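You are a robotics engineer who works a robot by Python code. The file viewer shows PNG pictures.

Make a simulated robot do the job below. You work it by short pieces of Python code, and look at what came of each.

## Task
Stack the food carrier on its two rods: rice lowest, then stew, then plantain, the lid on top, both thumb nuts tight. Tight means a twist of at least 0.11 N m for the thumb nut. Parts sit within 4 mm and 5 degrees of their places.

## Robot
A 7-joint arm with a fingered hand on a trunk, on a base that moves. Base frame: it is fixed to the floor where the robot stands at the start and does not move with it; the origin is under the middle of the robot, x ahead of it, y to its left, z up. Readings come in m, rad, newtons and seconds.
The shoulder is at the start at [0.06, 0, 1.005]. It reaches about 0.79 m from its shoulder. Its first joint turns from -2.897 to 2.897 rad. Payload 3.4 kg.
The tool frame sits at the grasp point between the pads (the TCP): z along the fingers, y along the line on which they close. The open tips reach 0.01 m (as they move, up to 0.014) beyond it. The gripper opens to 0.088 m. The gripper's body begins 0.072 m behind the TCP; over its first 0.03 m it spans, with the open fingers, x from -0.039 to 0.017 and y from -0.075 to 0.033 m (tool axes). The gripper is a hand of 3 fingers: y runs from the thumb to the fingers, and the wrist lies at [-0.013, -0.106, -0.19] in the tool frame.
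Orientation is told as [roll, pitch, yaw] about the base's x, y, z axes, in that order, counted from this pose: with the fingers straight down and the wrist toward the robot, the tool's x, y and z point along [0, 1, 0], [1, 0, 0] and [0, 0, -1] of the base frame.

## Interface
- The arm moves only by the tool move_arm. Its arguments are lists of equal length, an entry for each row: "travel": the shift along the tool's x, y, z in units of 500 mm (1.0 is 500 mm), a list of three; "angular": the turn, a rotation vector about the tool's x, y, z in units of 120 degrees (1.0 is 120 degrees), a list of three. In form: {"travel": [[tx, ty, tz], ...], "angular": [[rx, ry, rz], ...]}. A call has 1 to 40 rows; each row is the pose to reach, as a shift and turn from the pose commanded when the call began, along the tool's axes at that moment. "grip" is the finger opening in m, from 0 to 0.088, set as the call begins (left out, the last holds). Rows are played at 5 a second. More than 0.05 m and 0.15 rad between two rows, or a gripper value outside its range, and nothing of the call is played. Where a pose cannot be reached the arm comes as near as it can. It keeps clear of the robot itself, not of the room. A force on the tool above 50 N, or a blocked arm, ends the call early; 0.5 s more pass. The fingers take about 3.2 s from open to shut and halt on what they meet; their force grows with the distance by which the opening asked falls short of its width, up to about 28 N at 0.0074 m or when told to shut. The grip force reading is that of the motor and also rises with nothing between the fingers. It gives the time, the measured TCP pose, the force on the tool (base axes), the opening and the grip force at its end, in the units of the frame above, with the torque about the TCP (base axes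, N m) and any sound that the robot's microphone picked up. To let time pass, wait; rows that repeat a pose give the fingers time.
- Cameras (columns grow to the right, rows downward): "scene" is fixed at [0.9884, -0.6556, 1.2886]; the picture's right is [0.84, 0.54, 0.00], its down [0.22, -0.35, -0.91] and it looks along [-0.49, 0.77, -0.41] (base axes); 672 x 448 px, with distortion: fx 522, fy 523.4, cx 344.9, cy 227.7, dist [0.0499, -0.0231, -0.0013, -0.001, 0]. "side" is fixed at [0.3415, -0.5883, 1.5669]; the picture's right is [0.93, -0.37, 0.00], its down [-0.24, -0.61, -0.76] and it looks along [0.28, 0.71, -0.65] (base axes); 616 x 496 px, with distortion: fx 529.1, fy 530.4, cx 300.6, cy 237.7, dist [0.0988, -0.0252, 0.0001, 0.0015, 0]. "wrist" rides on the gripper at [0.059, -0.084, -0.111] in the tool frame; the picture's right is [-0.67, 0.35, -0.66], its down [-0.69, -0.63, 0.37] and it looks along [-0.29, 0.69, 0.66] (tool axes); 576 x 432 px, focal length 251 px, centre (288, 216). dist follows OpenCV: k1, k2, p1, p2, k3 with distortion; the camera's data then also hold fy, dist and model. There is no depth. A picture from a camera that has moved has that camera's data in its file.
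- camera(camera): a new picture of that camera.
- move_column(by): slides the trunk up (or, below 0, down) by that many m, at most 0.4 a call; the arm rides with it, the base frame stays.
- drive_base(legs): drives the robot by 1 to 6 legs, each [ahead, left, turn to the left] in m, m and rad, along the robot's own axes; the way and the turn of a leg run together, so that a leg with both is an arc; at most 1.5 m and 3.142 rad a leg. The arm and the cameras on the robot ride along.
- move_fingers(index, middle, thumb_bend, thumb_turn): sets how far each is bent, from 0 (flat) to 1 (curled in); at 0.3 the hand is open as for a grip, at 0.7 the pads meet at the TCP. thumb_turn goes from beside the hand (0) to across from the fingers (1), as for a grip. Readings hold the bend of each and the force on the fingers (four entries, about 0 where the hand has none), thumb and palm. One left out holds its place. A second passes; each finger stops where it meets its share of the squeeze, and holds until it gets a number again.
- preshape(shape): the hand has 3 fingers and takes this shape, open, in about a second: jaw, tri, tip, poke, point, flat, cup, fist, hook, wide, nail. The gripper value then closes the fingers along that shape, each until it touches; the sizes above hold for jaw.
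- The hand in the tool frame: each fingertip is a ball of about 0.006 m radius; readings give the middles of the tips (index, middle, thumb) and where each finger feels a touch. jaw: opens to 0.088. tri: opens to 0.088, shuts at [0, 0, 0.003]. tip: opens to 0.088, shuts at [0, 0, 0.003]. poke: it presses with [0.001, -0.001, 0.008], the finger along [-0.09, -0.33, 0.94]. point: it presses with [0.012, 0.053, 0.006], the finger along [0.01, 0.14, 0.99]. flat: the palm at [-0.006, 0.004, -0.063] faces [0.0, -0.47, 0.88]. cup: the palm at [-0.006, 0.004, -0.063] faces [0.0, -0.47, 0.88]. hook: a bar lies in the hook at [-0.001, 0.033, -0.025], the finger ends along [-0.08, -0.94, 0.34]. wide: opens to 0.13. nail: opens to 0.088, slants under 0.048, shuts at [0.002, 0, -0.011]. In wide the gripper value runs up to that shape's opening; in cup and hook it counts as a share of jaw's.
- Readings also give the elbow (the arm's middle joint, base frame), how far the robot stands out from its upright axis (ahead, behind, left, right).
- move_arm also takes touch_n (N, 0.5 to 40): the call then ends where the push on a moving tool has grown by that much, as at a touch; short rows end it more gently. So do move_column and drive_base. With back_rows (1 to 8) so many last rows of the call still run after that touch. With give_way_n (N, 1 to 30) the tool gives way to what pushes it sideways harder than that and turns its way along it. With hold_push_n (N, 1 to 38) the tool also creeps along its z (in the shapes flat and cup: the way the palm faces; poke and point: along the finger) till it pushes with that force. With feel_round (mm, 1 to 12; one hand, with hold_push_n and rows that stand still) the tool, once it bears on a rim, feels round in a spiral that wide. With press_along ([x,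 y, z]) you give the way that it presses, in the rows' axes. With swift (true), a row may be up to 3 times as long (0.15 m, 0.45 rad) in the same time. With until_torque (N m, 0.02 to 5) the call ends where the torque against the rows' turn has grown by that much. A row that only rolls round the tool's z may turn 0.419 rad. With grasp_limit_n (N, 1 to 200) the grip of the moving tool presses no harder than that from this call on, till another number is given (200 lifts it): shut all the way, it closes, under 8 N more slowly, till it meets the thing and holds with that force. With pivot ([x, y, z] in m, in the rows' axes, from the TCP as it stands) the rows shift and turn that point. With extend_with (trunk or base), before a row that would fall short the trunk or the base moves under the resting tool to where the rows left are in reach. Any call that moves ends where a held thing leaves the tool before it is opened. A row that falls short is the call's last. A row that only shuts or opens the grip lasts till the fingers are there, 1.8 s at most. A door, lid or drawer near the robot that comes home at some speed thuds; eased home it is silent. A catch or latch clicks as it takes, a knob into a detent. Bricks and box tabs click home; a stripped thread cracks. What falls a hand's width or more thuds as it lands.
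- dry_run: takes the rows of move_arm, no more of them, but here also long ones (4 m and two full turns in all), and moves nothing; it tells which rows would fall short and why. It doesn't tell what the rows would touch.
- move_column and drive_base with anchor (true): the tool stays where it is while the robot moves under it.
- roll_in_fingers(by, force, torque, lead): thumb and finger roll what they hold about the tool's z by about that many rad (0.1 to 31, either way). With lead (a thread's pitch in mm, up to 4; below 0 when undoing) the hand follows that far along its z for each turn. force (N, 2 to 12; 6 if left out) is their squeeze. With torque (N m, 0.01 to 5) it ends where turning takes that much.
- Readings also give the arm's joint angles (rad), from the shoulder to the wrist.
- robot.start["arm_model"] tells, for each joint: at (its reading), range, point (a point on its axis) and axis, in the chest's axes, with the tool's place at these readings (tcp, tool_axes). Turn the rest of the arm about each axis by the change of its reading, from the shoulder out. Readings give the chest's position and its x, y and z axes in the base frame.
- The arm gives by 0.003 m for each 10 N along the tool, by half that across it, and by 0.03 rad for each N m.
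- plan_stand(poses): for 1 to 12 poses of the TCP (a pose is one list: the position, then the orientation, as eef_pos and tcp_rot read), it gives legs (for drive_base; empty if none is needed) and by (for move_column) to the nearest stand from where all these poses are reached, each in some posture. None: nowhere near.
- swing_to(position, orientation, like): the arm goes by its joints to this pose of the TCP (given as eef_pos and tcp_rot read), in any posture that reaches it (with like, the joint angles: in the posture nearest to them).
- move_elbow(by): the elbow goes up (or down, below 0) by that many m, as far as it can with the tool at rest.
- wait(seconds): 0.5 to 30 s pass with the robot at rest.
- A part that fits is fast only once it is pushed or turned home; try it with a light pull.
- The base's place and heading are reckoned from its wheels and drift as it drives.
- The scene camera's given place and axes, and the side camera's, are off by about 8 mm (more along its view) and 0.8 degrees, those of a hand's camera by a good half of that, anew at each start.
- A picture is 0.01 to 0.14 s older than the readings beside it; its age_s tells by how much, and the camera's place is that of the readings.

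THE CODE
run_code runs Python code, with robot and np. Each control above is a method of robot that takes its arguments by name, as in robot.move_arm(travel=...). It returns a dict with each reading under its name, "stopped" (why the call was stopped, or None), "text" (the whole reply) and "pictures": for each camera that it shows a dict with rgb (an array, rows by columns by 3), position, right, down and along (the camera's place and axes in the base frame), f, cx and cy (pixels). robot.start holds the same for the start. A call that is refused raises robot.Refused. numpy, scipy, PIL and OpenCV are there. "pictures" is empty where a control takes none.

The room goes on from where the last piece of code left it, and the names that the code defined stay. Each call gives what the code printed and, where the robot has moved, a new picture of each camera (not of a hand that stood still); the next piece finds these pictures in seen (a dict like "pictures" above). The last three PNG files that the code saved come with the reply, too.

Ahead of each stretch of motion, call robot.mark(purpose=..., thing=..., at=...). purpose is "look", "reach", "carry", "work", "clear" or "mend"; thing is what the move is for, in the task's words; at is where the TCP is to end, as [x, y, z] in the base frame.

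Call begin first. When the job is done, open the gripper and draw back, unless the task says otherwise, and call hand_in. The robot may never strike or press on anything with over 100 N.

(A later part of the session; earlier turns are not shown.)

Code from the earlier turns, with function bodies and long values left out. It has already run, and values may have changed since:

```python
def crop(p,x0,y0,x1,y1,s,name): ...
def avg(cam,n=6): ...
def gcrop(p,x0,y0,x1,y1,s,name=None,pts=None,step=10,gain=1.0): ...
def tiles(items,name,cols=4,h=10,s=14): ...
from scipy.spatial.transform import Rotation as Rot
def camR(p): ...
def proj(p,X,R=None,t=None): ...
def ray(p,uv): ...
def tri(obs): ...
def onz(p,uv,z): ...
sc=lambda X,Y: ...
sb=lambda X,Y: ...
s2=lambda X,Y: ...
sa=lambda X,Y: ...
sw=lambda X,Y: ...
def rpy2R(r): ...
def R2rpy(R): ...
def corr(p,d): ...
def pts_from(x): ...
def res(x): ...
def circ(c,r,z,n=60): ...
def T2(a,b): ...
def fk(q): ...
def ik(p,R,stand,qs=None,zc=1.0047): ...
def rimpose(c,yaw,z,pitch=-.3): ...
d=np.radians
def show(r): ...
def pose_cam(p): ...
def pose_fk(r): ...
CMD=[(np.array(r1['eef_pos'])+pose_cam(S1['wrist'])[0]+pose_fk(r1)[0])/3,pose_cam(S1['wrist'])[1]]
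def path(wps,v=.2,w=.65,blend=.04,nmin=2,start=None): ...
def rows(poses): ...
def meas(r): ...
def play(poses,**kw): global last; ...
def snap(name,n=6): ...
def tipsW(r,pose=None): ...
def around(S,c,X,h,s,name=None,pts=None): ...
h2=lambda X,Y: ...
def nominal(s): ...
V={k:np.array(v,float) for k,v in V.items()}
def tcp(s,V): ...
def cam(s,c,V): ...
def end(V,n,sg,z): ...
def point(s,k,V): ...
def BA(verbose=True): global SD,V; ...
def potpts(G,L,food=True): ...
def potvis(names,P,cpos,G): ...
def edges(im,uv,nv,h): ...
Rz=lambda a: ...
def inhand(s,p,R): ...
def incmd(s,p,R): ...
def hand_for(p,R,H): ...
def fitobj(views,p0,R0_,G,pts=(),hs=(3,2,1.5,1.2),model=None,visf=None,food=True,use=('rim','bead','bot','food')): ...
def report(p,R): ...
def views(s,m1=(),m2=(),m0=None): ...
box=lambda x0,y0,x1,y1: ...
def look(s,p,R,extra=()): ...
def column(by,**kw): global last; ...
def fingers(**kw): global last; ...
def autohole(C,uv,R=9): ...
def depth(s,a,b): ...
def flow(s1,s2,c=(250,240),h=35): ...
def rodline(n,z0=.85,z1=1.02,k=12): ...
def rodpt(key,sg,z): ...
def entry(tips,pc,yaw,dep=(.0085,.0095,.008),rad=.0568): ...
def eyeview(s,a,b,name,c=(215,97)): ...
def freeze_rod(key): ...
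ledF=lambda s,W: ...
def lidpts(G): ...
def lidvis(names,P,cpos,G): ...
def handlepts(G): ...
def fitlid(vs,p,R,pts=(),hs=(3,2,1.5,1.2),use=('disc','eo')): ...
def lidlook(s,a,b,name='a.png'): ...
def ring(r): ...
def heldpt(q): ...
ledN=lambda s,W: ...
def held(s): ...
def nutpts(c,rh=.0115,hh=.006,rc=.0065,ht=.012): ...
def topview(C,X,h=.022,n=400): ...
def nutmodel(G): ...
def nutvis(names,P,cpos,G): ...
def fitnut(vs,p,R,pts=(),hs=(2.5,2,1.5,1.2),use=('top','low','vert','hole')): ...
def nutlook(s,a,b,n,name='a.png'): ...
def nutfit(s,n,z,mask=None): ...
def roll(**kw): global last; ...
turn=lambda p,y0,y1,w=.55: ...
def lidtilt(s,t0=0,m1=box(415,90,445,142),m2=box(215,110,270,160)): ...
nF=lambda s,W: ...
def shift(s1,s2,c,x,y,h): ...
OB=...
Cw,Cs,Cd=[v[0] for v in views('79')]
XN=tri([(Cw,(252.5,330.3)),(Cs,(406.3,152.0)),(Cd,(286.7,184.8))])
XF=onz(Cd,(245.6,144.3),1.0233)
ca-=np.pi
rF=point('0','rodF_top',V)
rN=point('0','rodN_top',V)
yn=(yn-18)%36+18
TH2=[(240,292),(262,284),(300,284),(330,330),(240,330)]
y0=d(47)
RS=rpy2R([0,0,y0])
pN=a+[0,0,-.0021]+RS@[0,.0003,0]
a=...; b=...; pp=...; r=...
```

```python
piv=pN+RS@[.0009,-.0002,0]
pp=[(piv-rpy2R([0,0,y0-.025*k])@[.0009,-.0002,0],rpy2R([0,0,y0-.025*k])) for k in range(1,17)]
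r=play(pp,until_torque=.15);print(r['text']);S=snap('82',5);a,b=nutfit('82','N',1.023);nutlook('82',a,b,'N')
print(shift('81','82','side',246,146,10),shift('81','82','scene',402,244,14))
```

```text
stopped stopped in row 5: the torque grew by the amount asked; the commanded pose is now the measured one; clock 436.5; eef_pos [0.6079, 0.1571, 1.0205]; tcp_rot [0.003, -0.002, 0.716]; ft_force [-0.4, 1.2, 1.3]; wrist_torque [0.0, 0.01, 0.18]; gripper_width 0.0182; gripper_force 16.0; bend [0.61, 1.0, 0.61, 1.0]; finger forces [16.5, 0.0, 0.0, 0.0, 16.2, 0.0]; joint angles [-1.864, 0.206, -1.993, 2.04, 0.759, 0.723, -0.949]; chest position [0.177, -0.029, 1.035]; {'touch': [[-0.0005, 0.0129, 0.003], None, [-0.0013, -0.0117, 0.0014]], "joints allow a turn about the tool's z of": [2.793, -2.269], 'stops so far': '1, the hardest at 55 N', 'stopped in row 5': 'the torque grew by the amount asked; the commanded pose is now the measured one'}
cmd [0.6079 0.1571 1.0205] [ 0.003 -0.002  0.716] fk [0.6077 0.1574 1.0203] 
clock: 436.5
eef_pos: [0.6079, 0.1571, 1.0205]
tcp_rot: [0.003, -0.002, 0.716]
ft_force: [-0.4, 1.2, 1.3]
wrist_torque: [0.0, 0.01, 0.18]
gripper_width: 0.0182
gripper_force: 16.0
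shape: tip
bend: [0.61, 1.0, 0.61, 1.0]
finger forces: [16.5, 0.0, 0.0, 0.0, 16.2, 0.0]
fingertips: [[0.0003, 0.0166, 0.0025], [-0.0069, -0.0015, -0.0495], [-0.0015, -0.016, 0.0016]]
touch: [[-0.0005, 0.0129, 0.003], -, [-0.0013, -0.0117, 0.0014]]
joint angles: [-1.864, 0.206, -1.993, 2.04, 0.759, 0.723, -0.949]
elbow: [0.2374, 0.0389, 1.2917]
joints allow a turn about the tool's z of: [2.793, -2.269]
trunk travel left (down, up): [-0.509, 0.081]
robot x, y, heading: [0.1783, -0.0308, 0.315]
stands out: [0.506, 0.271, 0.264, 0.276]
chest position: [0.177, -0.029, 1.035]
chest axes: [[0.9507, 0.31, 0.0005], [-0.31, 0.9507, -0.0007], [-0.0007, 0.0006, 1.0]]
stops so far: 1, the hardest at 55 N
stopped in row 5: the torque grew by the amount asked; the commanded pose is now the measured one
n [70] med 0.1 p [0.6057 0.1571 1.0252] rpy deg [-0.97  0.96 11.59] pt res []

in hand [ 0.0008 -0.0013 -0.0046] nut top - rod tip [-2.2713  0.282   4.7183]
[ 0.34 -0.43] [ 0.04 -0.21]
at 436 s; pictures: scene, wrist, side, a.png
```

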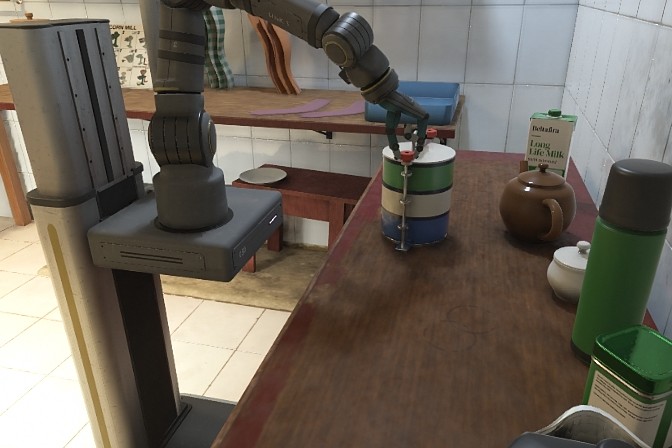

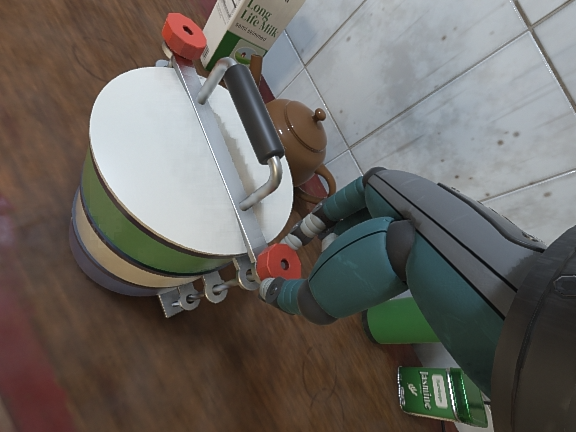

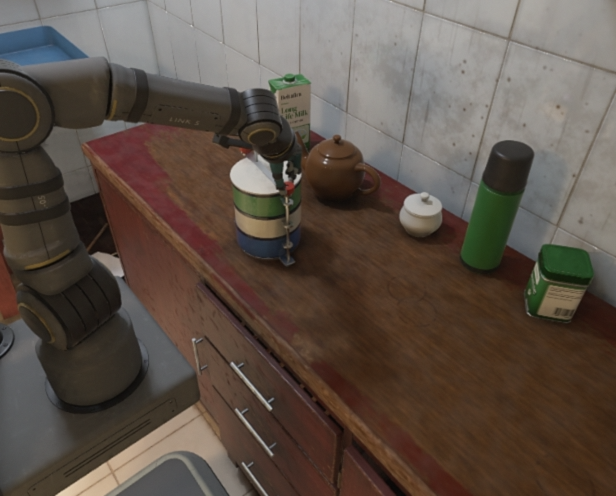

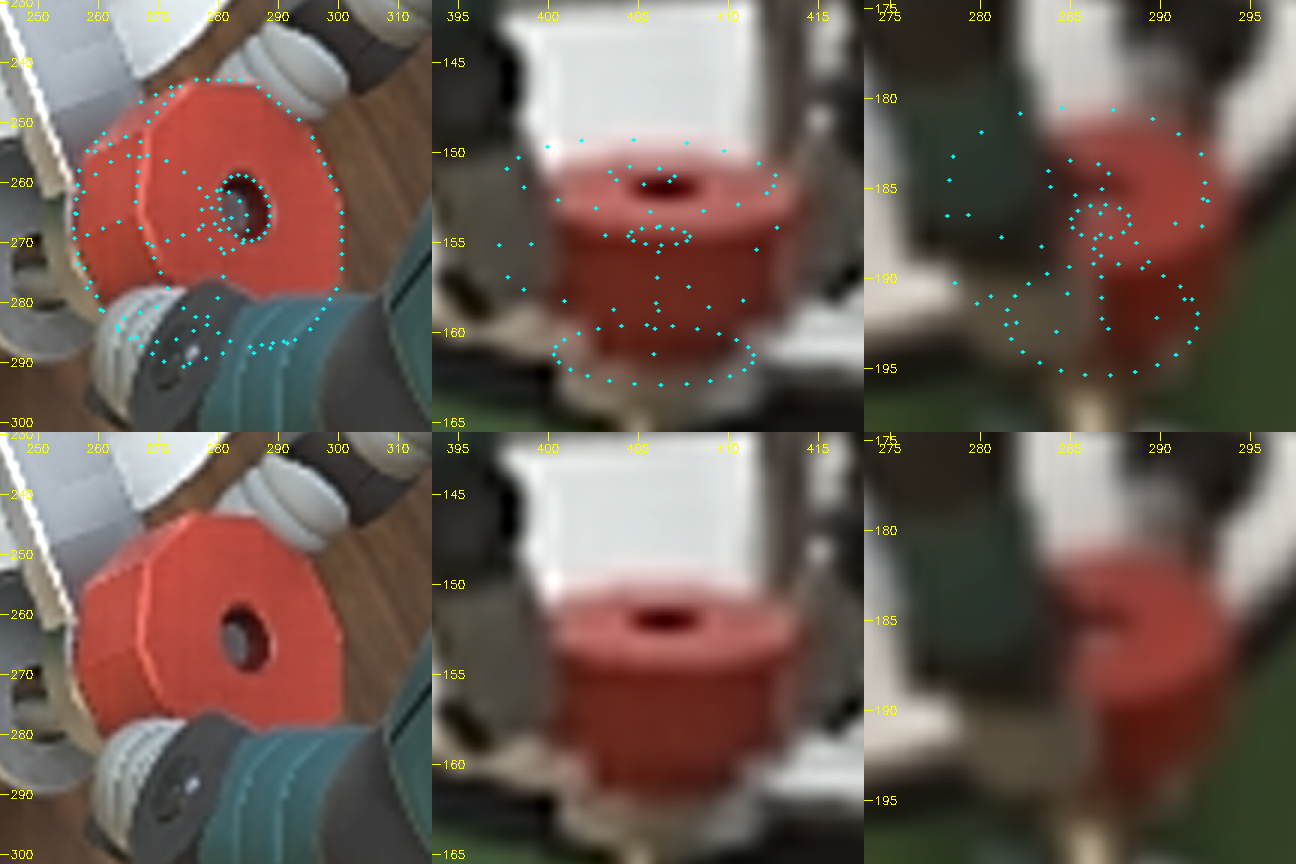

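```python
a,b=nutfit('80','F',1.0233,[(0,0),(1,0),(1,1)]);yf=Rot.from_matrix(b).as_euler('xyz',degrees=True)[2];yf=(yf-16)%36+16;print('flats',yf)
CMD[0]=tcp('82',V)[0]
robot.mark(purpose='clear',thing='thumb nut',at=(CMD[0]+[0,0,.05]).tolist())
r=play([(CMD[0],CMD[1])],grip=.034)
RS=rpy2R([0,0,d(yf)]);pF=np.r_[rF[:2],1.0212]
robot.mark(purpose='reach',thing='thumb nut',at=pF.tolist())
pp=path([(CMD[0]+[0,0,.058],CMD[1]),(pF+[0,0,.058],RS),(pF+[0,0,.019],RS)],v=.11,w=.45,blend=.016)
t=robot.dry_run(**rows(pp+[(pF,RS)]+turn(pF,d(yf),d(-32))))['text'];print(len(pp),t)
if t.startswith('every row'):
    r=play(pp);print(r['fingertips']);S=snap('83',6)
    a,b=nutfit('83','F',1.0233,TH2);nutlook('83',a,b,'F');lidtilt('83',0,box(396,90,450,146),box(215,110,270,160))
```

```text
n [102] med 0.13 p [0.5791 0.3199 1.0234] rpy deg [-0.54 -0.63 18.29] pt res []

in hand [0.1326 0.0981 0.017 ] nut top - rod tip [-0.4149 -0.7743  2.9179]
flats 18.29106570597822
stopped None; clock 437.8; eef_pos [0.6081, 0.1567, 1.0203]; tcp_rot [0.003, -0.002, 0.712]; ft_force [-0.4, 0.3, -0.5]; wrist_torque [0.02, 0.02, 0.01]; gripper_width 0.0329; gripper_force 0.1; bend [0.54, 0.94, 0.55, 1.0]; finger forces [0.0, 0.1, 0.0, 0.0, 0.1, 0.0]; joint angles [-1.864, 0.209, -1.993, 2.042, 0.761, 0.721, -0.944]; chest position [0.1771, -0.0291, 1.035]; {'mean force': [-0.28, 0.35, 0.39], "joints allow a turn about the tool's z of": [2.793, -2.269], 'stops so far': '1, the hardest at 55 N'}
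cmd [0.6072 0.1574 1.0206] [ 0.003 -0.002  0.716] fk [0.6077 0.1574 1.0201] 
15 every row is in reach
fingertips at the last pose, as now bent (base frame): [[0.6, 0.309, 1.017], [0.574, 0.317, 1.062], [0.56, 0.333, 1.019]]
stopped None; clock 441.2; eef_pos [0.5799, 0.3222, 1.0393]; tcp_rot [0.001, 0.003, 0.317]; ft_force [0.3, 0.5, 0.7]; wrist_torque [0.0, 0.04, -0.02]; gripper_width 0.0334; gripper_force 0.1; bend [0.54, 0.93, 0.54, 1.0]; finger forces [0.0, 0.0, 0.0, 0.1, 0.1, 0.0]; joint angles [-1.684, 0.759, -1.63, 1.719, 0.787, 0.86, -0.044]; chest position [0.177, -0.0286, 1.0345]; {"joints allow a turn about the tool's z of": [1.571, -2.269], 'stops so far': '1, the hardest at 55 N'}
cmd [0.5795 0.3207 1.0402] [0.     0.     0.3192] fk [0.5808 0.3209 1.039 ] 
[[-0.0006, 0.0231, 0.0039], [-0.0074, -0.0028, -0.0402], [-0.0001, -0.0229, 0.0015]]
n [76] med 0.12 p [0.5779 0.3219 1.0252] rpy deg [ 0.23  1.17 18.37] pt res []

in hand [ 0.001  -0.0017  0.0142] nut top - rod tip [-1.564   1.2345  4.763 ]
n [83, 105] med 0.14 p [0.5935 0.2384 1.008 ] rpy deg [  0.67   1.09 -80.77] pt res []
N eyelet - rod tip mm [ -1.14  -0.45 -13.97]
F eyelet - rod tip mm [  0.66  -0.17 -10.82]
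at 441 s; pictures: scene, wrist, side, a.png, b.png
```

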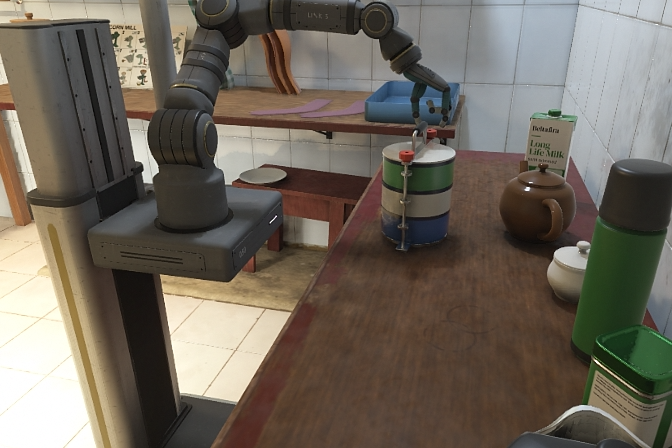

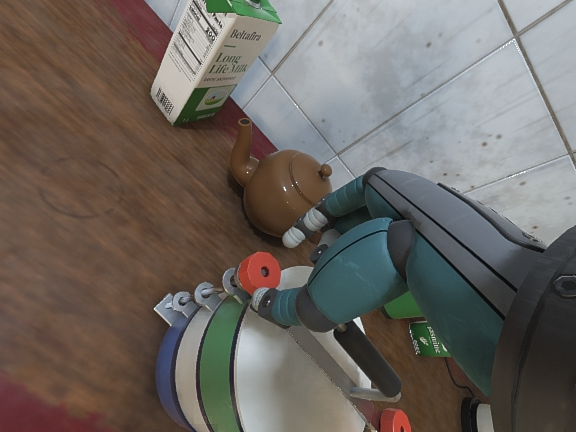

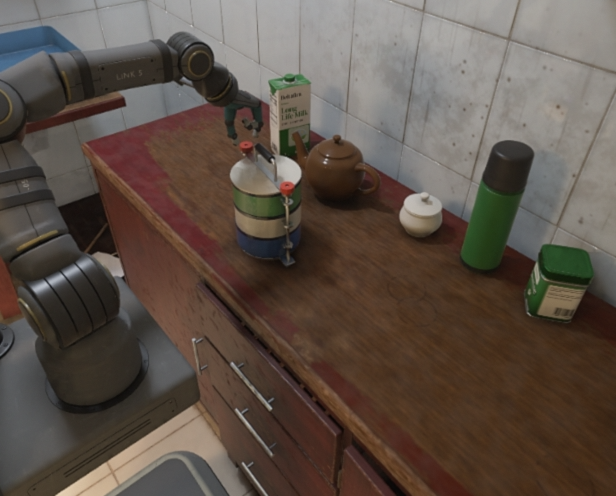

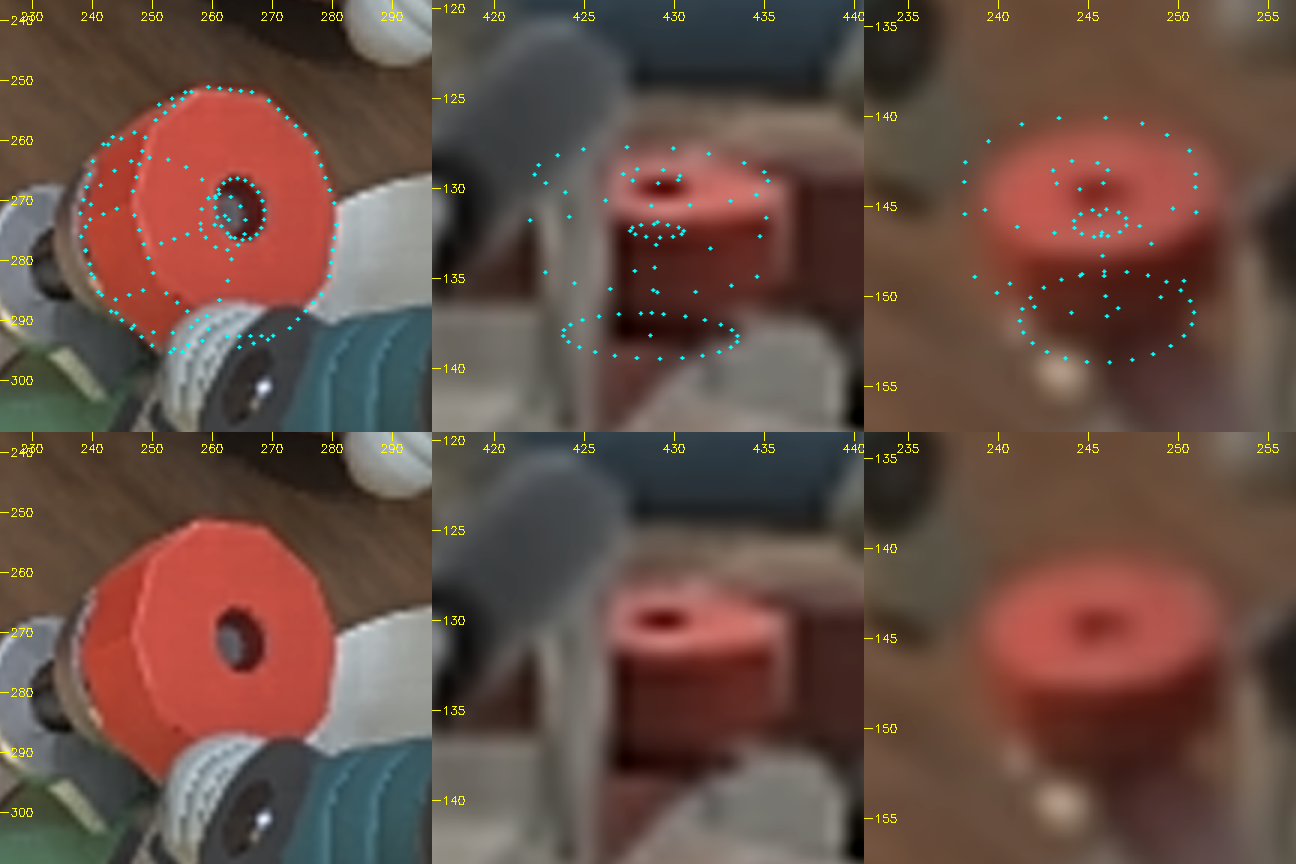

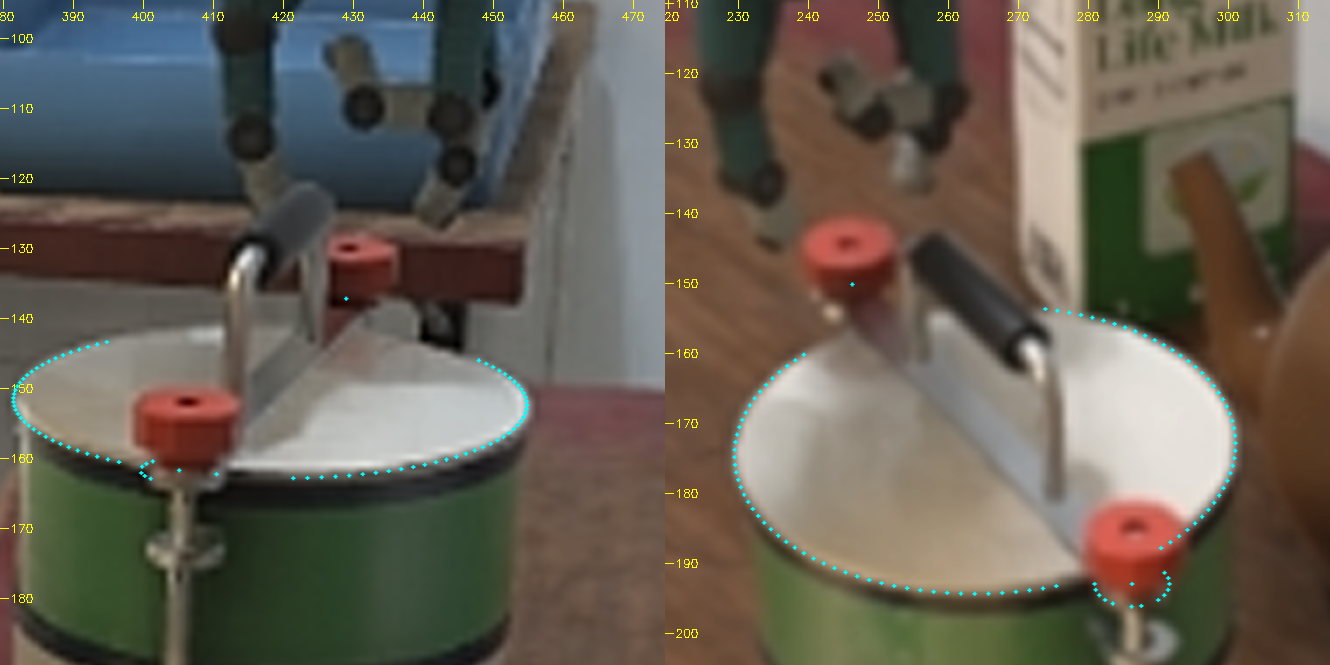

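```python
C=cam('83','wrist',V);pn=onz(C,proj(C,a),1.0236);print(pn)
CMD[0],CMD[1]=tcp('83',V);y0=d(18.4);RS=rpy2R([0,0,y0]);pF=pn+[0,0,-.0022]+RS@[0,.0003,0]
robot.mark(purpose='work',thing='thumb nut',at=pF.tolist())
r=play(path([(pF,RS)],v=.03))
r=play([(pF,RS)],grip=.015);print(r['fingertips']);S=snap('84',5);a,b=nutfit('84','F',1.023)
C=cam('84','wrist',V);h=inhand('84',onz(C,proj(C,a),1.0236),b)[0];h[2]=0;print(h)
if r['stopped'] is None and np.linalg.norm(r['mean force'])<3.5 and r['finger forces'][0]>12 and abs(h[0])<.002:
    piv=pF+RS@h
    pp=[(piv-rpy2R([0,0,y0-.03*k])@h,rpy2R([0,0,y0-.03*k])) for k in range(1,28)]
    r=play(pp,until_torque=.15);S=snap('85',5);a,b=nutfit('85','F',1.023);nutlook('85',a,b,'F')
else: nutlook('84',a,b,'F')
```

```text
[0.5791 0.3215 1.0236]
stopped None; clock 442.7; eef_pos [0.5804, 0.321, 1.0206]; tcp_rot [0.001, 0.001, 0.317]; ft_force [0.1, -0.4, 0.2]; wrist_torque [-0.04, 0.03, 0.03]; gripper_width 0.0334; gripper_force 0.1; bend [0.54, 0.93, 0.54, 1.0]; finger forces [0.0, 0.0, 0.0, 0.1, 0.0, 0.0]; joint angles [-1.684, 0.784, -1.607, 1.761, 0.833, 0.819, -0.072]; chest position [0.177, -0.0286, 1.0355]; {"joints allow a turn about the tool's z of": [1.571, -2.269], 'stops so far': '1, the hardest at 55 N'}
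cmd [0.5794 0.3216 1.0214] [0.     0.     0.3211] fk [0.5797 0.322  1.0211] 
stopped None; clock 444.1; eef_pos [0.5805, 0.3212, 1.0203]; tcp_rot [0.002, 0.0, 0.319]; ft_force [0.8, 1.4, -0.6]; wrist_torque [0.0, 0.01, 0.03]; gripper_width 0.0171; gripper_force 15.8; bend [0.62, 0.97, 0.6, 1.0]; finger forces [22.4, 0.1, 0.1, 0.0, 21.6, 0.0]; joint angles [-1.684, 0.782, -1.607, 1.763, 0.834, 0.817, -0.072]; chest position [0.1771, -0.0283, 1.037]; {'mean force': [0.08, -0.12, 0.2], 'touch': [[0.0004, 0.0119, 0.003], None, [-0.0005, -0.0129, 0.0025]], "joints allow a turn about the tool's z of": [1.571, -2.269], 'stops so far': '1, the hardest at 55 N'}
cmd [0.5794 0.3216 1.0214] [0.     0.     0.3211] fk [0.5801 0.3219 1.0224] 
[[-0.0002, 0.0149, 0.0034], [-0.0072, -0.002, -0.0454], [-0.0016, -0.0174, 0.0015]]
n [67] med 0.12 p [0.5792 0.3209 1.0237] rpy deg [-0.23  0.9  17.34] pt res []

in hand [-0.0002 -0.0009 -0.0021] nut top - rod tip [-0.3009  0.1847  3.2945]
[-0.0002 -0.0008  0.    ]
stopped None; clock 450.2; eef_pos [0.5802, 0.3208, 1.022]; tcp_rot [-0.001, -0.002, -0.489]; ft_force [2.8, 1.1, 0.4]; wrist_torque [0.01, -0.01, 0.14]; gripper_width 0.0187; gripper_force 14.0; bend [0.61, 1.0, 0.6, 1.0]; finger forces [15.7, 0.0, 0.1, 0.0, 13.5, 0.0]; joint angles [-1.518, 1.175, -1.719, 1.431, 0.717, 1.316, 0.841]; chest position [0.1782, -0.028, 1.0347]; {'touch': [[-0.001, 0.0128, 0.0029], None, [0.0, -0.0139, 0.0025]], "joints allow a turn about the tool's z of": [0.873, -3.142], 'stops so far': '1, the hardest at 55 N'}
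cmd [0.5795 0.321  1.0214] [ 0.      0.     -0.4889] fk [0.5817 0.3208 1.0209] 
n [65] med 0.12 p [0.5793 0.3215 1.0234] rpy deg [0.31 1.3  8.15] pt res []

in hand [ 0.0001 -0.0013 -0.0022] nut top - rod tip [-0.1778  0.8064  2.9465]
at 450 s; pictures: scene, wrist, side, a.png
```

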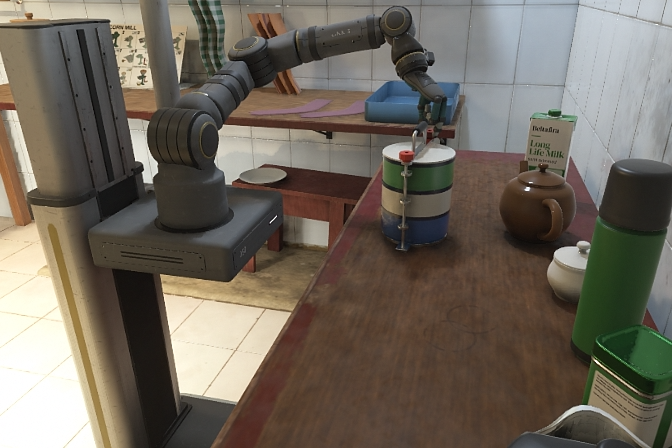

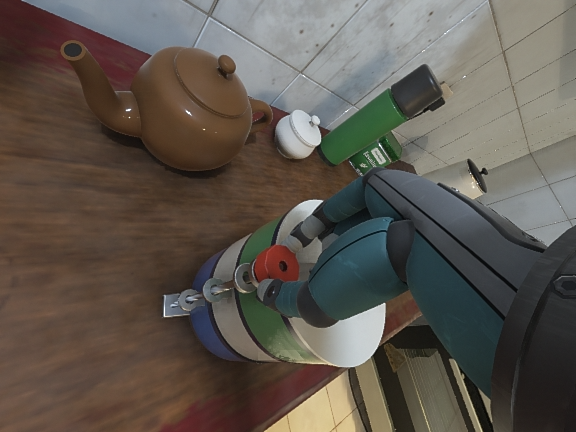

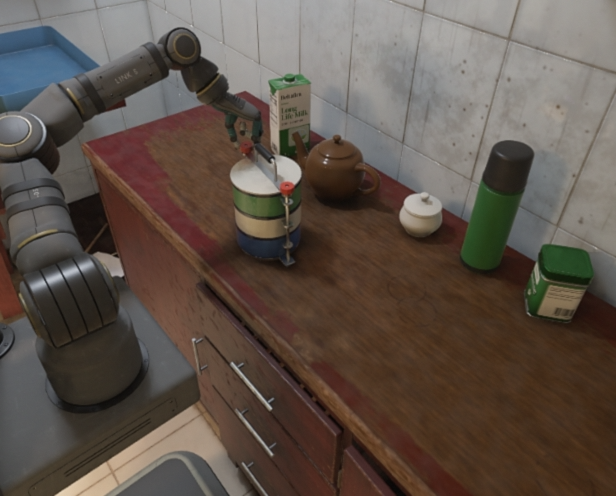

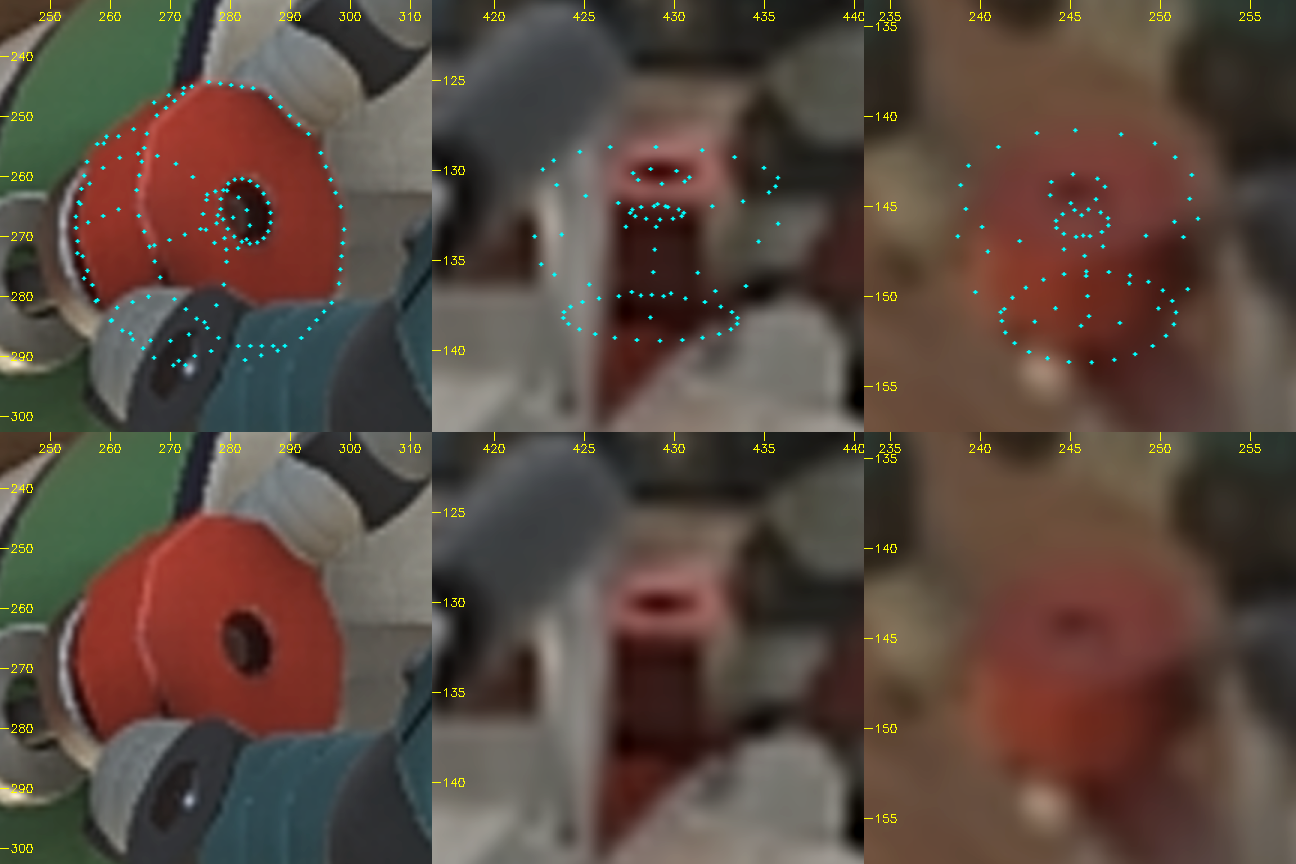

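```python
robot.mark(purpose='work',thing='thumb nut',at=pF.tolist())
r=play([(CMD[0],CMD[1])],grip=.033)
y0=d(44.1);RS=rpy2R([0,0,y0]);pF=pF+[-.0002,-.0002,0]
r=play(path([(pF,RS)],w=.6))
S=snap('86',5);a,b=nutfit('86','F',1.023,TH2);C=cam('86','wrist',V);h=inhand('86',onz(C,proj(C,a),1.0234),b)[0];print(h)
if abs(h[0])<.0016 and abs(h[1]+.0005)<.002:
    r=play([(pF,RS)],grip=.015);print(r['fingertips']);h[2]=0
    if r['stopped'] is None and np.linalg.norm(r['mean force'])<3.5 and r['finger forces'][0]>12:
        piv=pF+RS@h
        pp=[(piv-rpy2R([0,0,y0-.035*k])@h,rpy2R([0,0,y0-.035*k])) for k in range(1,36)]
        r=play(pp,until_torque=.17);S=snap('87',5);a,b=nutfit('87','F',1.023);nutlook('87',a,b,'F');lidtilt('87',0,box(396,90,450,166),box(215,110,270,160))
else: nutlook('86',a,b,'F')
```

```text
stopped None; clock 451.5; eef_pos [0.5798, 0.3206, 1.0215]; tcp_rot [-0.001, -0.002, -0.489]; ft_force [0.1, -0.2, -0.5]; wrist_torque [0.03, 0.02, -0.04]; gripper_width 0.0346; gripper_force 0.1; bend [0.55, 0.94, 0.54, 1.0]; finger forces [0.0, 0.1, 0.0, 0.1, 0.0, 0.1]; joint angles [-1.518, 1.175, -1.719, 1.431, 0.717, 1.318, 0.841]; chest position [0.1777, -0.0283, 1.0347]; {'mean force': [1.34, 0.38, -0.33], "joints allow a turn about the tool's z of": [0.873, -3.142], 'stops so far': '1, the hardest at 55 N'}
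cmd [0.5795 0.321  1.0214] [ 0.      0.     -0.4889] fk [0.5809 0.3203 1.0211] 
stopped None; clock 454.5; eef_pos [0.5799, 0.3218, 1.0221]; tcp_rot [-0.002, 0.002, 0.767]; ft_force [-0.8, -0.3, -1.0]; wrist_torque [0.01, -0.03, 0.02]; gripper_width 0.035; gripper_force 0.1; bend [0.55, 0.93, 0.54, 1.0]; finger forces [0.0, 0.1, 0.0, 0.0, 0.0, 0.0]; joint angles [-1.567, 0.475, -1.414, 1.787, 0.855, 0.738, -0.616]; chest position [0.1787, -0.0288, 1.035]; {"joints allow a turn about the tool's z of": [2.094, -1.92], 'stops so far': '1, the hardest at 55 N'}
cmd [0.5792 0.3214 1.0214] [0.     0.     0.7697] fk [0.5818 0.3211 1.0227] 
n [81] med 0.1 p [0.5785 0.3205 1.0248] rpy deg [-0.63  0.27 10.27] pt res []

in hand [ 0.0003 -0.001  -0.0019] nut top - rod tip [-0.949  -0.1542  4.3261]
[-0.0004 -0.     -0.0005]
stopped None; clock 455.9; eef_pos [0.5801, 0.3213, 1.0222]; tcp_rot [-0.001, 0.002, 0.764]; ft_force [0.2, -0.7, 0.2]; wrist_torque [0.02, -0.01, -0.03]; gripper_width 0.0189; gripper_force 23.1; bend [0.62, 0.97, 0.6, 1.0]; finger forces [25.1, 0.0, 0.0, 0.0, 25.0, 0.1]; joint angles [-1.567, 0.475, -1.415, 1.787, 0.853, 0.738, -0.614]; chest position [0.1788, -0.0289, 1.035]; {'mean force': [0.58, 0.04, 0.02], 'touch': [[-0.0008, 0.0128, 0.0034], None, [-0.0003, -0.0131, 0.0016]], "joints allow a turn about the tool's z of": [2.094, -1.92], 'stops so far': '1, the hardest at 55 N'}
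cmd [0.5792 0.3214 1.0214] [0.     0.     0.7697] fk [0.5822 0.3205 1.0228] 
[[0.0007, 0.0146, 0.0024], [-0.0071, -0.0024, -0.0451], [0.0012, -0.0156, 0.0017]]
stopped stopped in row 15: the torque grew by the amount asked; the commanded pose is now the measured one; clock 460.5; eef_pos [0.5806, 0.3191, 1.0219]; tcp_rot [-0.003, 0.0, 0.305]; ft_force [1.6, -3.8, 0.0]; wrist_torque [0.03, -0.01, 0.04]; gripper_width 0.0213; gripper_force 17.4; bend [0.62, 1.0, 0.59, 1.0]; finger forces [15.5, 0.0, 0.1, 0.0, 14.6, 0.0]; joint angles [-1.682, 0.789, -1.613, 1.756, 0.822, 0.826, -0.054]; chest position [0.1788, -0.0293, 1.0349]; {'touch': [[0.0023, 0.0124, 0.0033], None, [0.0017, -0.0135, 0.0019]], "joints allow a turn about the tool's z of": [1.571, -2.269], 'stops so far': '1, the hardest at 55 N', 'stopped in row 15': 'the torque grew by the amount asked; the commanded pose is now the measured one'}
cmd [0.5806 0.3191 1.0219] [-0.003 -0.     0.305] fk [0.583  0.3191 1.0224] 
n [65] med 0.09 p [0.5794 0.3208 1.0236] rpy deg [ 0.05  0.41 28.76] pt res []

in hand [ 0.0022 -0.001  -0.0013] nut top - rod tip [-0.0528  0.1598  3.1384]
n [54, 103] med 0.11 p [0.5936 0.2389 1.0076] rpy deg [  0.5    1.12 -80.58] pt res []
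N eyelet - rod tip mm [ -0.73   0.05 -14.47]
F eyelet - rod tip mm [  0.52   0.23 -11.22]
at 461 s; pictures: scene, wrist, side, a.png, b.png
```

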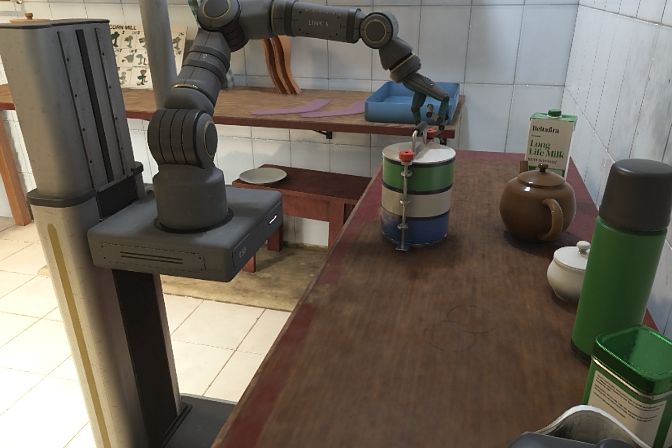

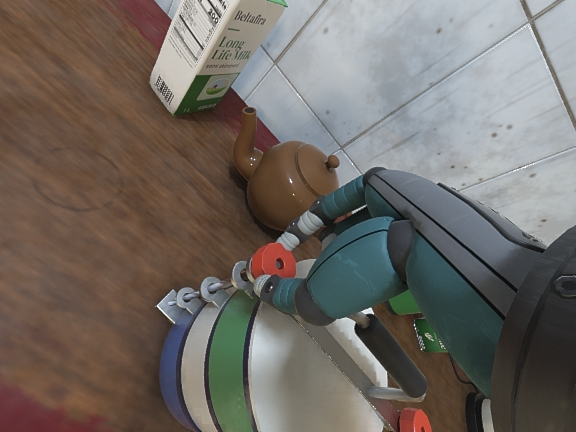

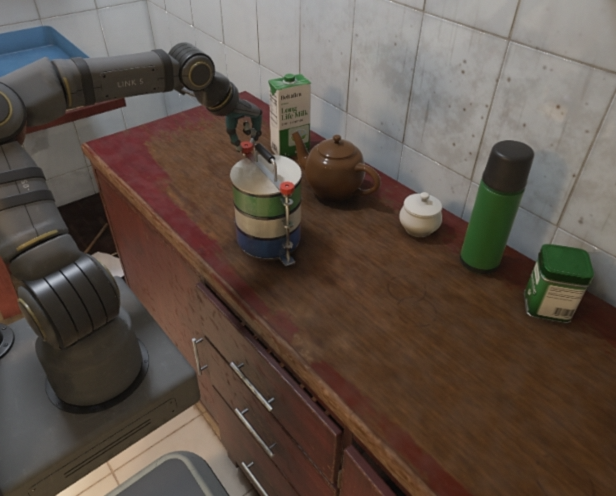

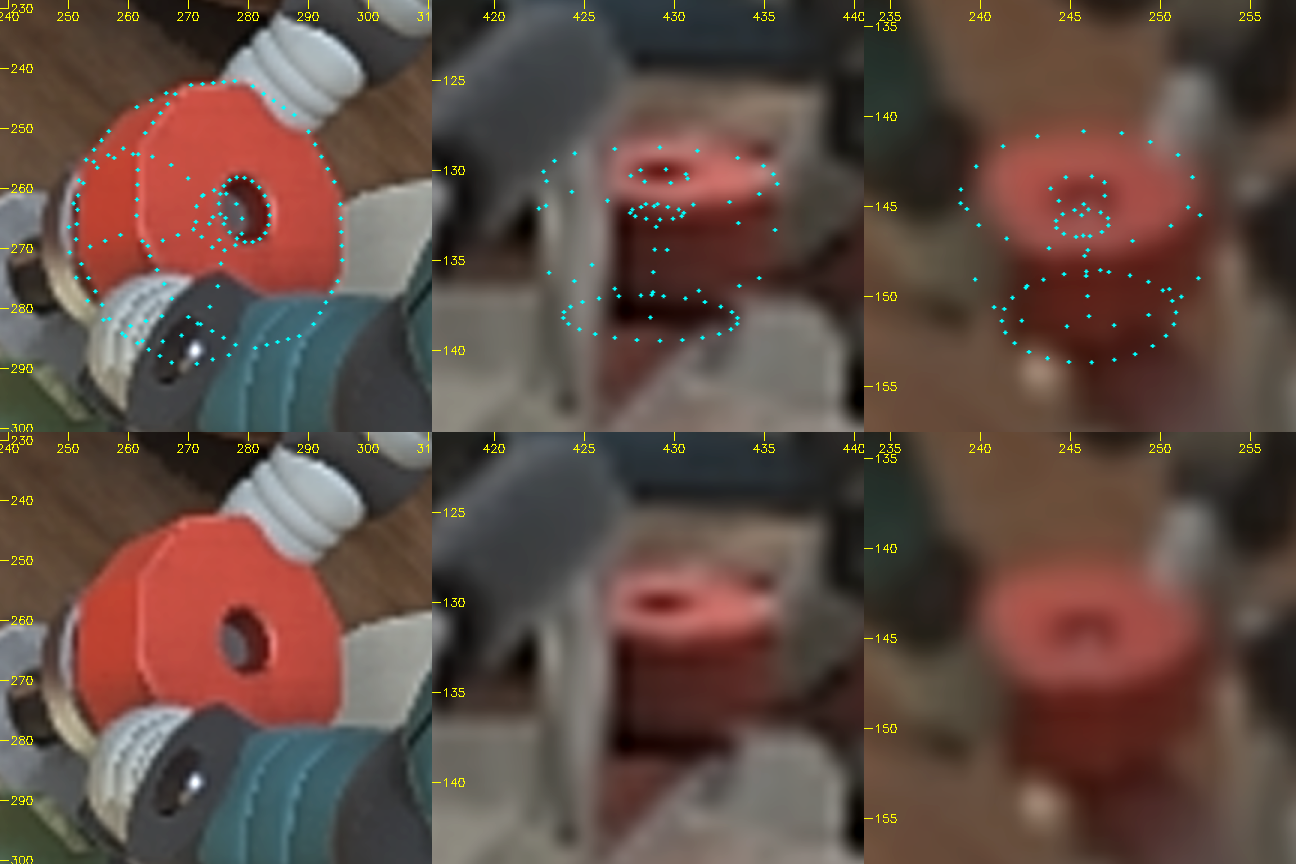

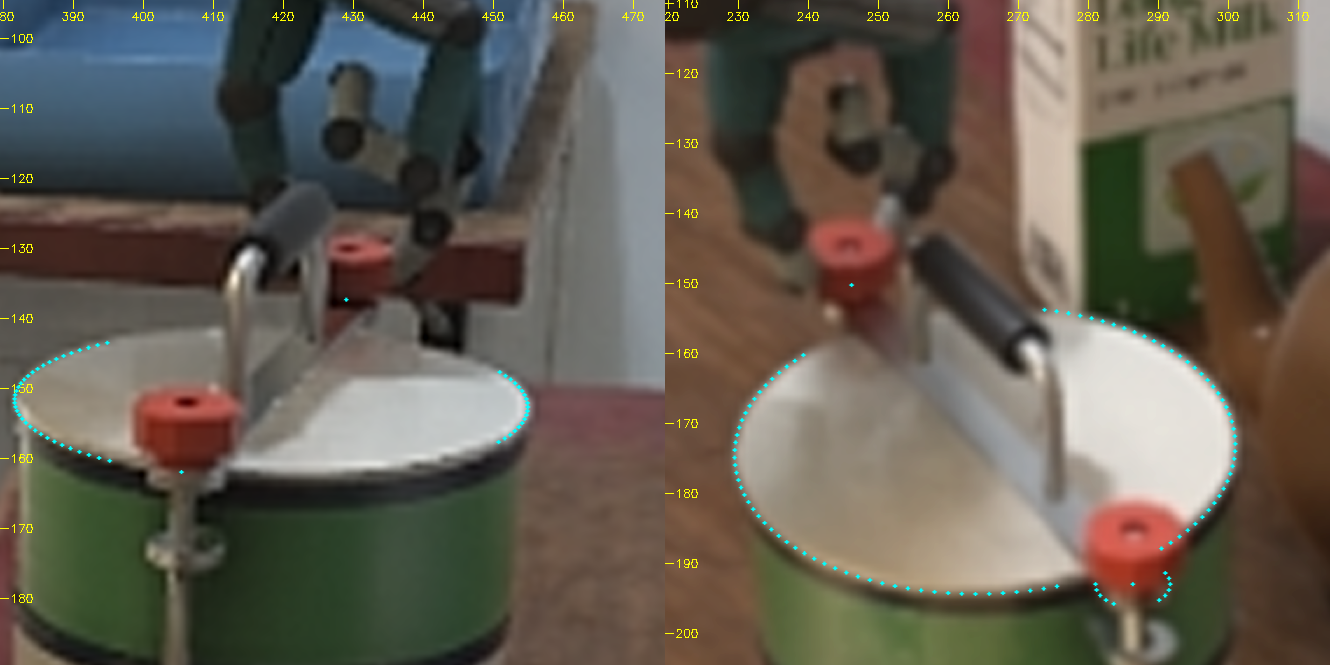

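```python
CMD[0]=tcp('87',V)[0]
robot.mark(purpose='work',thing='thumb nut',at=pF.tolist())
r=play([(CMD[0],CMD[1])],grip=.032);S=snap('88',5);a,b=nutfit('88','F',1.023,TH2)
y0=d((Rot.from_matrix(b).as_euler('xyz',degrees=True)[2]-10)%36+10)+d(2);RS=rpy2R([0,0,y0]);print(np.degrees(y0))
C=cam('88','wrist',V);pn=onz(C,proj(C,a),1.0236);CMD[0],CMD[1]=tcp('88',V);pF=pn+[0,0,-.0024]+RS@[0,.0005,0]
r=play(path([(pF,RS)],w=.5))
r=play([(pF,RS)],grip=.0155);print(r['fingertips']);S=snap('89',5);a,b=nutfit('89','F',1.023)
C=cam('89','wrist',V);h=inhand('89',onz(C,proj(C,a),1.0236),b)[0];h[2]=0;print(h)
if r['stopped'] is None and np.linalg.norm(r['mean force'])<3.5 and r['finger forces'][0]>12 and abs(h[0])<.002:
    piv=pF+RS@h
    pp=[(piv-rpy2R([0,0,y0-.025*k])@h,rpy2R([0,0,y0-.025*k])) for k in range(1,25)]
    r=play(pp,until_torque=.16);print(r['fingertips']);S=snap('90',5);a,b=nutfit('90','F',1.023);nutlook('90',a,b,'F')
else: nutlook('89',a,b,'F')
```

```text
stopped None; clock 462.8; eef_pos [0.5801, 0.321, 1.0227]; tcp_rot [-0.003, 0.0, 0.305]; ft_force [0.4, -0.9, -0.1]; wrist_torque [-0.03, -0.01, 0.03]; gripper_width 0.0325; gripper_force 0.1; bend [0.55, 0.94, 0.54, 1.0]; finger forces [0.1, 0.0, 0.0, 0.0, 0.0, 0.0]; joint angles [-1.684, 0.789, -1.613, 1.758, 0.822, 0.824, -0.054]; chest position [0.1786, -0.0287, 1.0349]; {'mean force': [0.31, 0.48, 0.28], "joints allow a turn about the tool's z of": [1.571, -2.269], 'stops so far': '1, the hardest at 55 N'}
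cmd [0.5811 0.319  1.0223] [-0.003 -0.     0.305] fk [0.5824 0.3198 1.022 ] 
n [82] med 0.1 p [0.5802 0.3213 1.0236] rpy deg [ 0.14 -0.24 28.65] pt res []

in hand [ 0.0012 -0.0001 -0.0011] nut top - rod tip [0.7243 0.6217 3.2074]
30.651548780382555
stopped None; clock 464.2; eef_pos [0.5799, 0.3212, 1.0195]; tcp_rot [0.0, 0.0, 0.537]; ft_force [-0.5, -0.1, -0.2]; wrist_torque [0.0, -0.03, 0.02]; gripper_width 0.0325; gripper_force 0.1; bend [0.55, 0.94, 0.54, 1.0]; finger forces [0.0, 0.0, 0.0, 0.0, 0.0, 0.0]; joint angles [-1.656, 0.62, -1.525, 1.789, 0.836, 0.745, -0.333]; chest position [0.1786, -0.0288, 1.0349]; {"joints allow a turn about the tool's z of": [1.92, -2.094], 'stops so far': '1, the hardest at 55 N'}
cmd [0.5807 0.3215 1.0212] [0.    0.    0.535] fk [0.5816 0.3222 1.0204] 
stopped None; clock 465.6; eef_pos [0.5802, 0.3211, 1.0193]; tcp_rot [-0.001, 0.003, 0.535]; ft_force [0.2, -0.8, 0.0]; wrist_torque [-0.02, 0.02, -0.02]; gripper_width 0.0194; gripper_force 15.8; bend [0.61, 0.98, 0.59, 1.0]; finger forces [16.2, 0.0, 0.1, 0.1, 15.7, 0.0]; joint angles [-1.655, 0.62, -1.525, 1.789, 0.836, 0.745, -0.333]; chest position [0.1787, -0.0287, 1.0349]; {'mean force': [0.16, -0.01, -0.23], 'touch': [[0.0007, 0.0119, 0.0033], None, [0.0001, -0.0138, 0.0022]], "joints allow a turn about the tool's z of": [1.92, -2.094], 'stops so far': '1, the hardest at 55 N'}
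cmd [0.5807 0.3215 1.0212] [0.    0.    0.535] fk [0.582  0.3219 1.0203] 
[[-0.0001, 0.015, 0.0023], [-0.0069, -0.0032, -0.0442], [0.0015, -0.0173, 0.0022]]
n [64] med 0.17 p [0.5775 0.3212 1.0252] rpy deg [ -3.29   1.61 -10.55] pt res []

in hand [ 0.0013 -0.0027 -0.0053] nut top - rod tip [-1.9808  0.5355  4.7574]
[ 0.0004 -0.0015  0.    ]
stopped stopped in row 13: the torque grew by the amount asked; the commanded pose is now the measured one; clock 469.6; eef_pos [0.5803, 0.3216, 1.0194]; tcp_rot [0.001, -0.004, 0.252]; ft_force [-0.1, 0.0, 0.5]; wrist_torque [0.03, 0.04, 0.12]; gripper_width 0.0195; gripper_force 15.5; bend [0.62, 1.0, 0.6, 1.0]; finger forces [14.8, 0.0, 0.0, 0.1, 14.0, 0.0]; joint angles [-1.686, 0.813, -1.613, 1.747, 0.803, 0.831, 0.028]; chest position [0.1787, -0.0288, 1.0349]; {'touch': [[0.0009, 0.0112, 0.0035], None, [-0.0014, -0.0134, 0.0021]], "joints allow a turn about the tool's z of": [1.571, -2.443], 'stops so far': '1, the hardest at 55 N', 'stopped in row 13': 'the torque grew by the amount asked; the commanded pose is now the measured one'}
cmd [0.5803 0.3216 1.0194] [ 0.001 -0.004  0.252] fk [0.582  0.3227 1.021 ] 
[[0.0009, 0.0141, 0.0032], [-0.0064, -0.0024, -0.0489], [-0.0013, -0.0169, 0.002]]
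n [67] med 0.1 p [0.5798 0.3209 1.0227] rpy deg [ 0.02 -0.55 -6.5 ] pt res []

in hand [-0.0009 -0.0008 -0.0026] nut top - rod tip [0.3375 0.2026 2.2784]
at 470 s; pictures: scene, wrist, side, a.png
```

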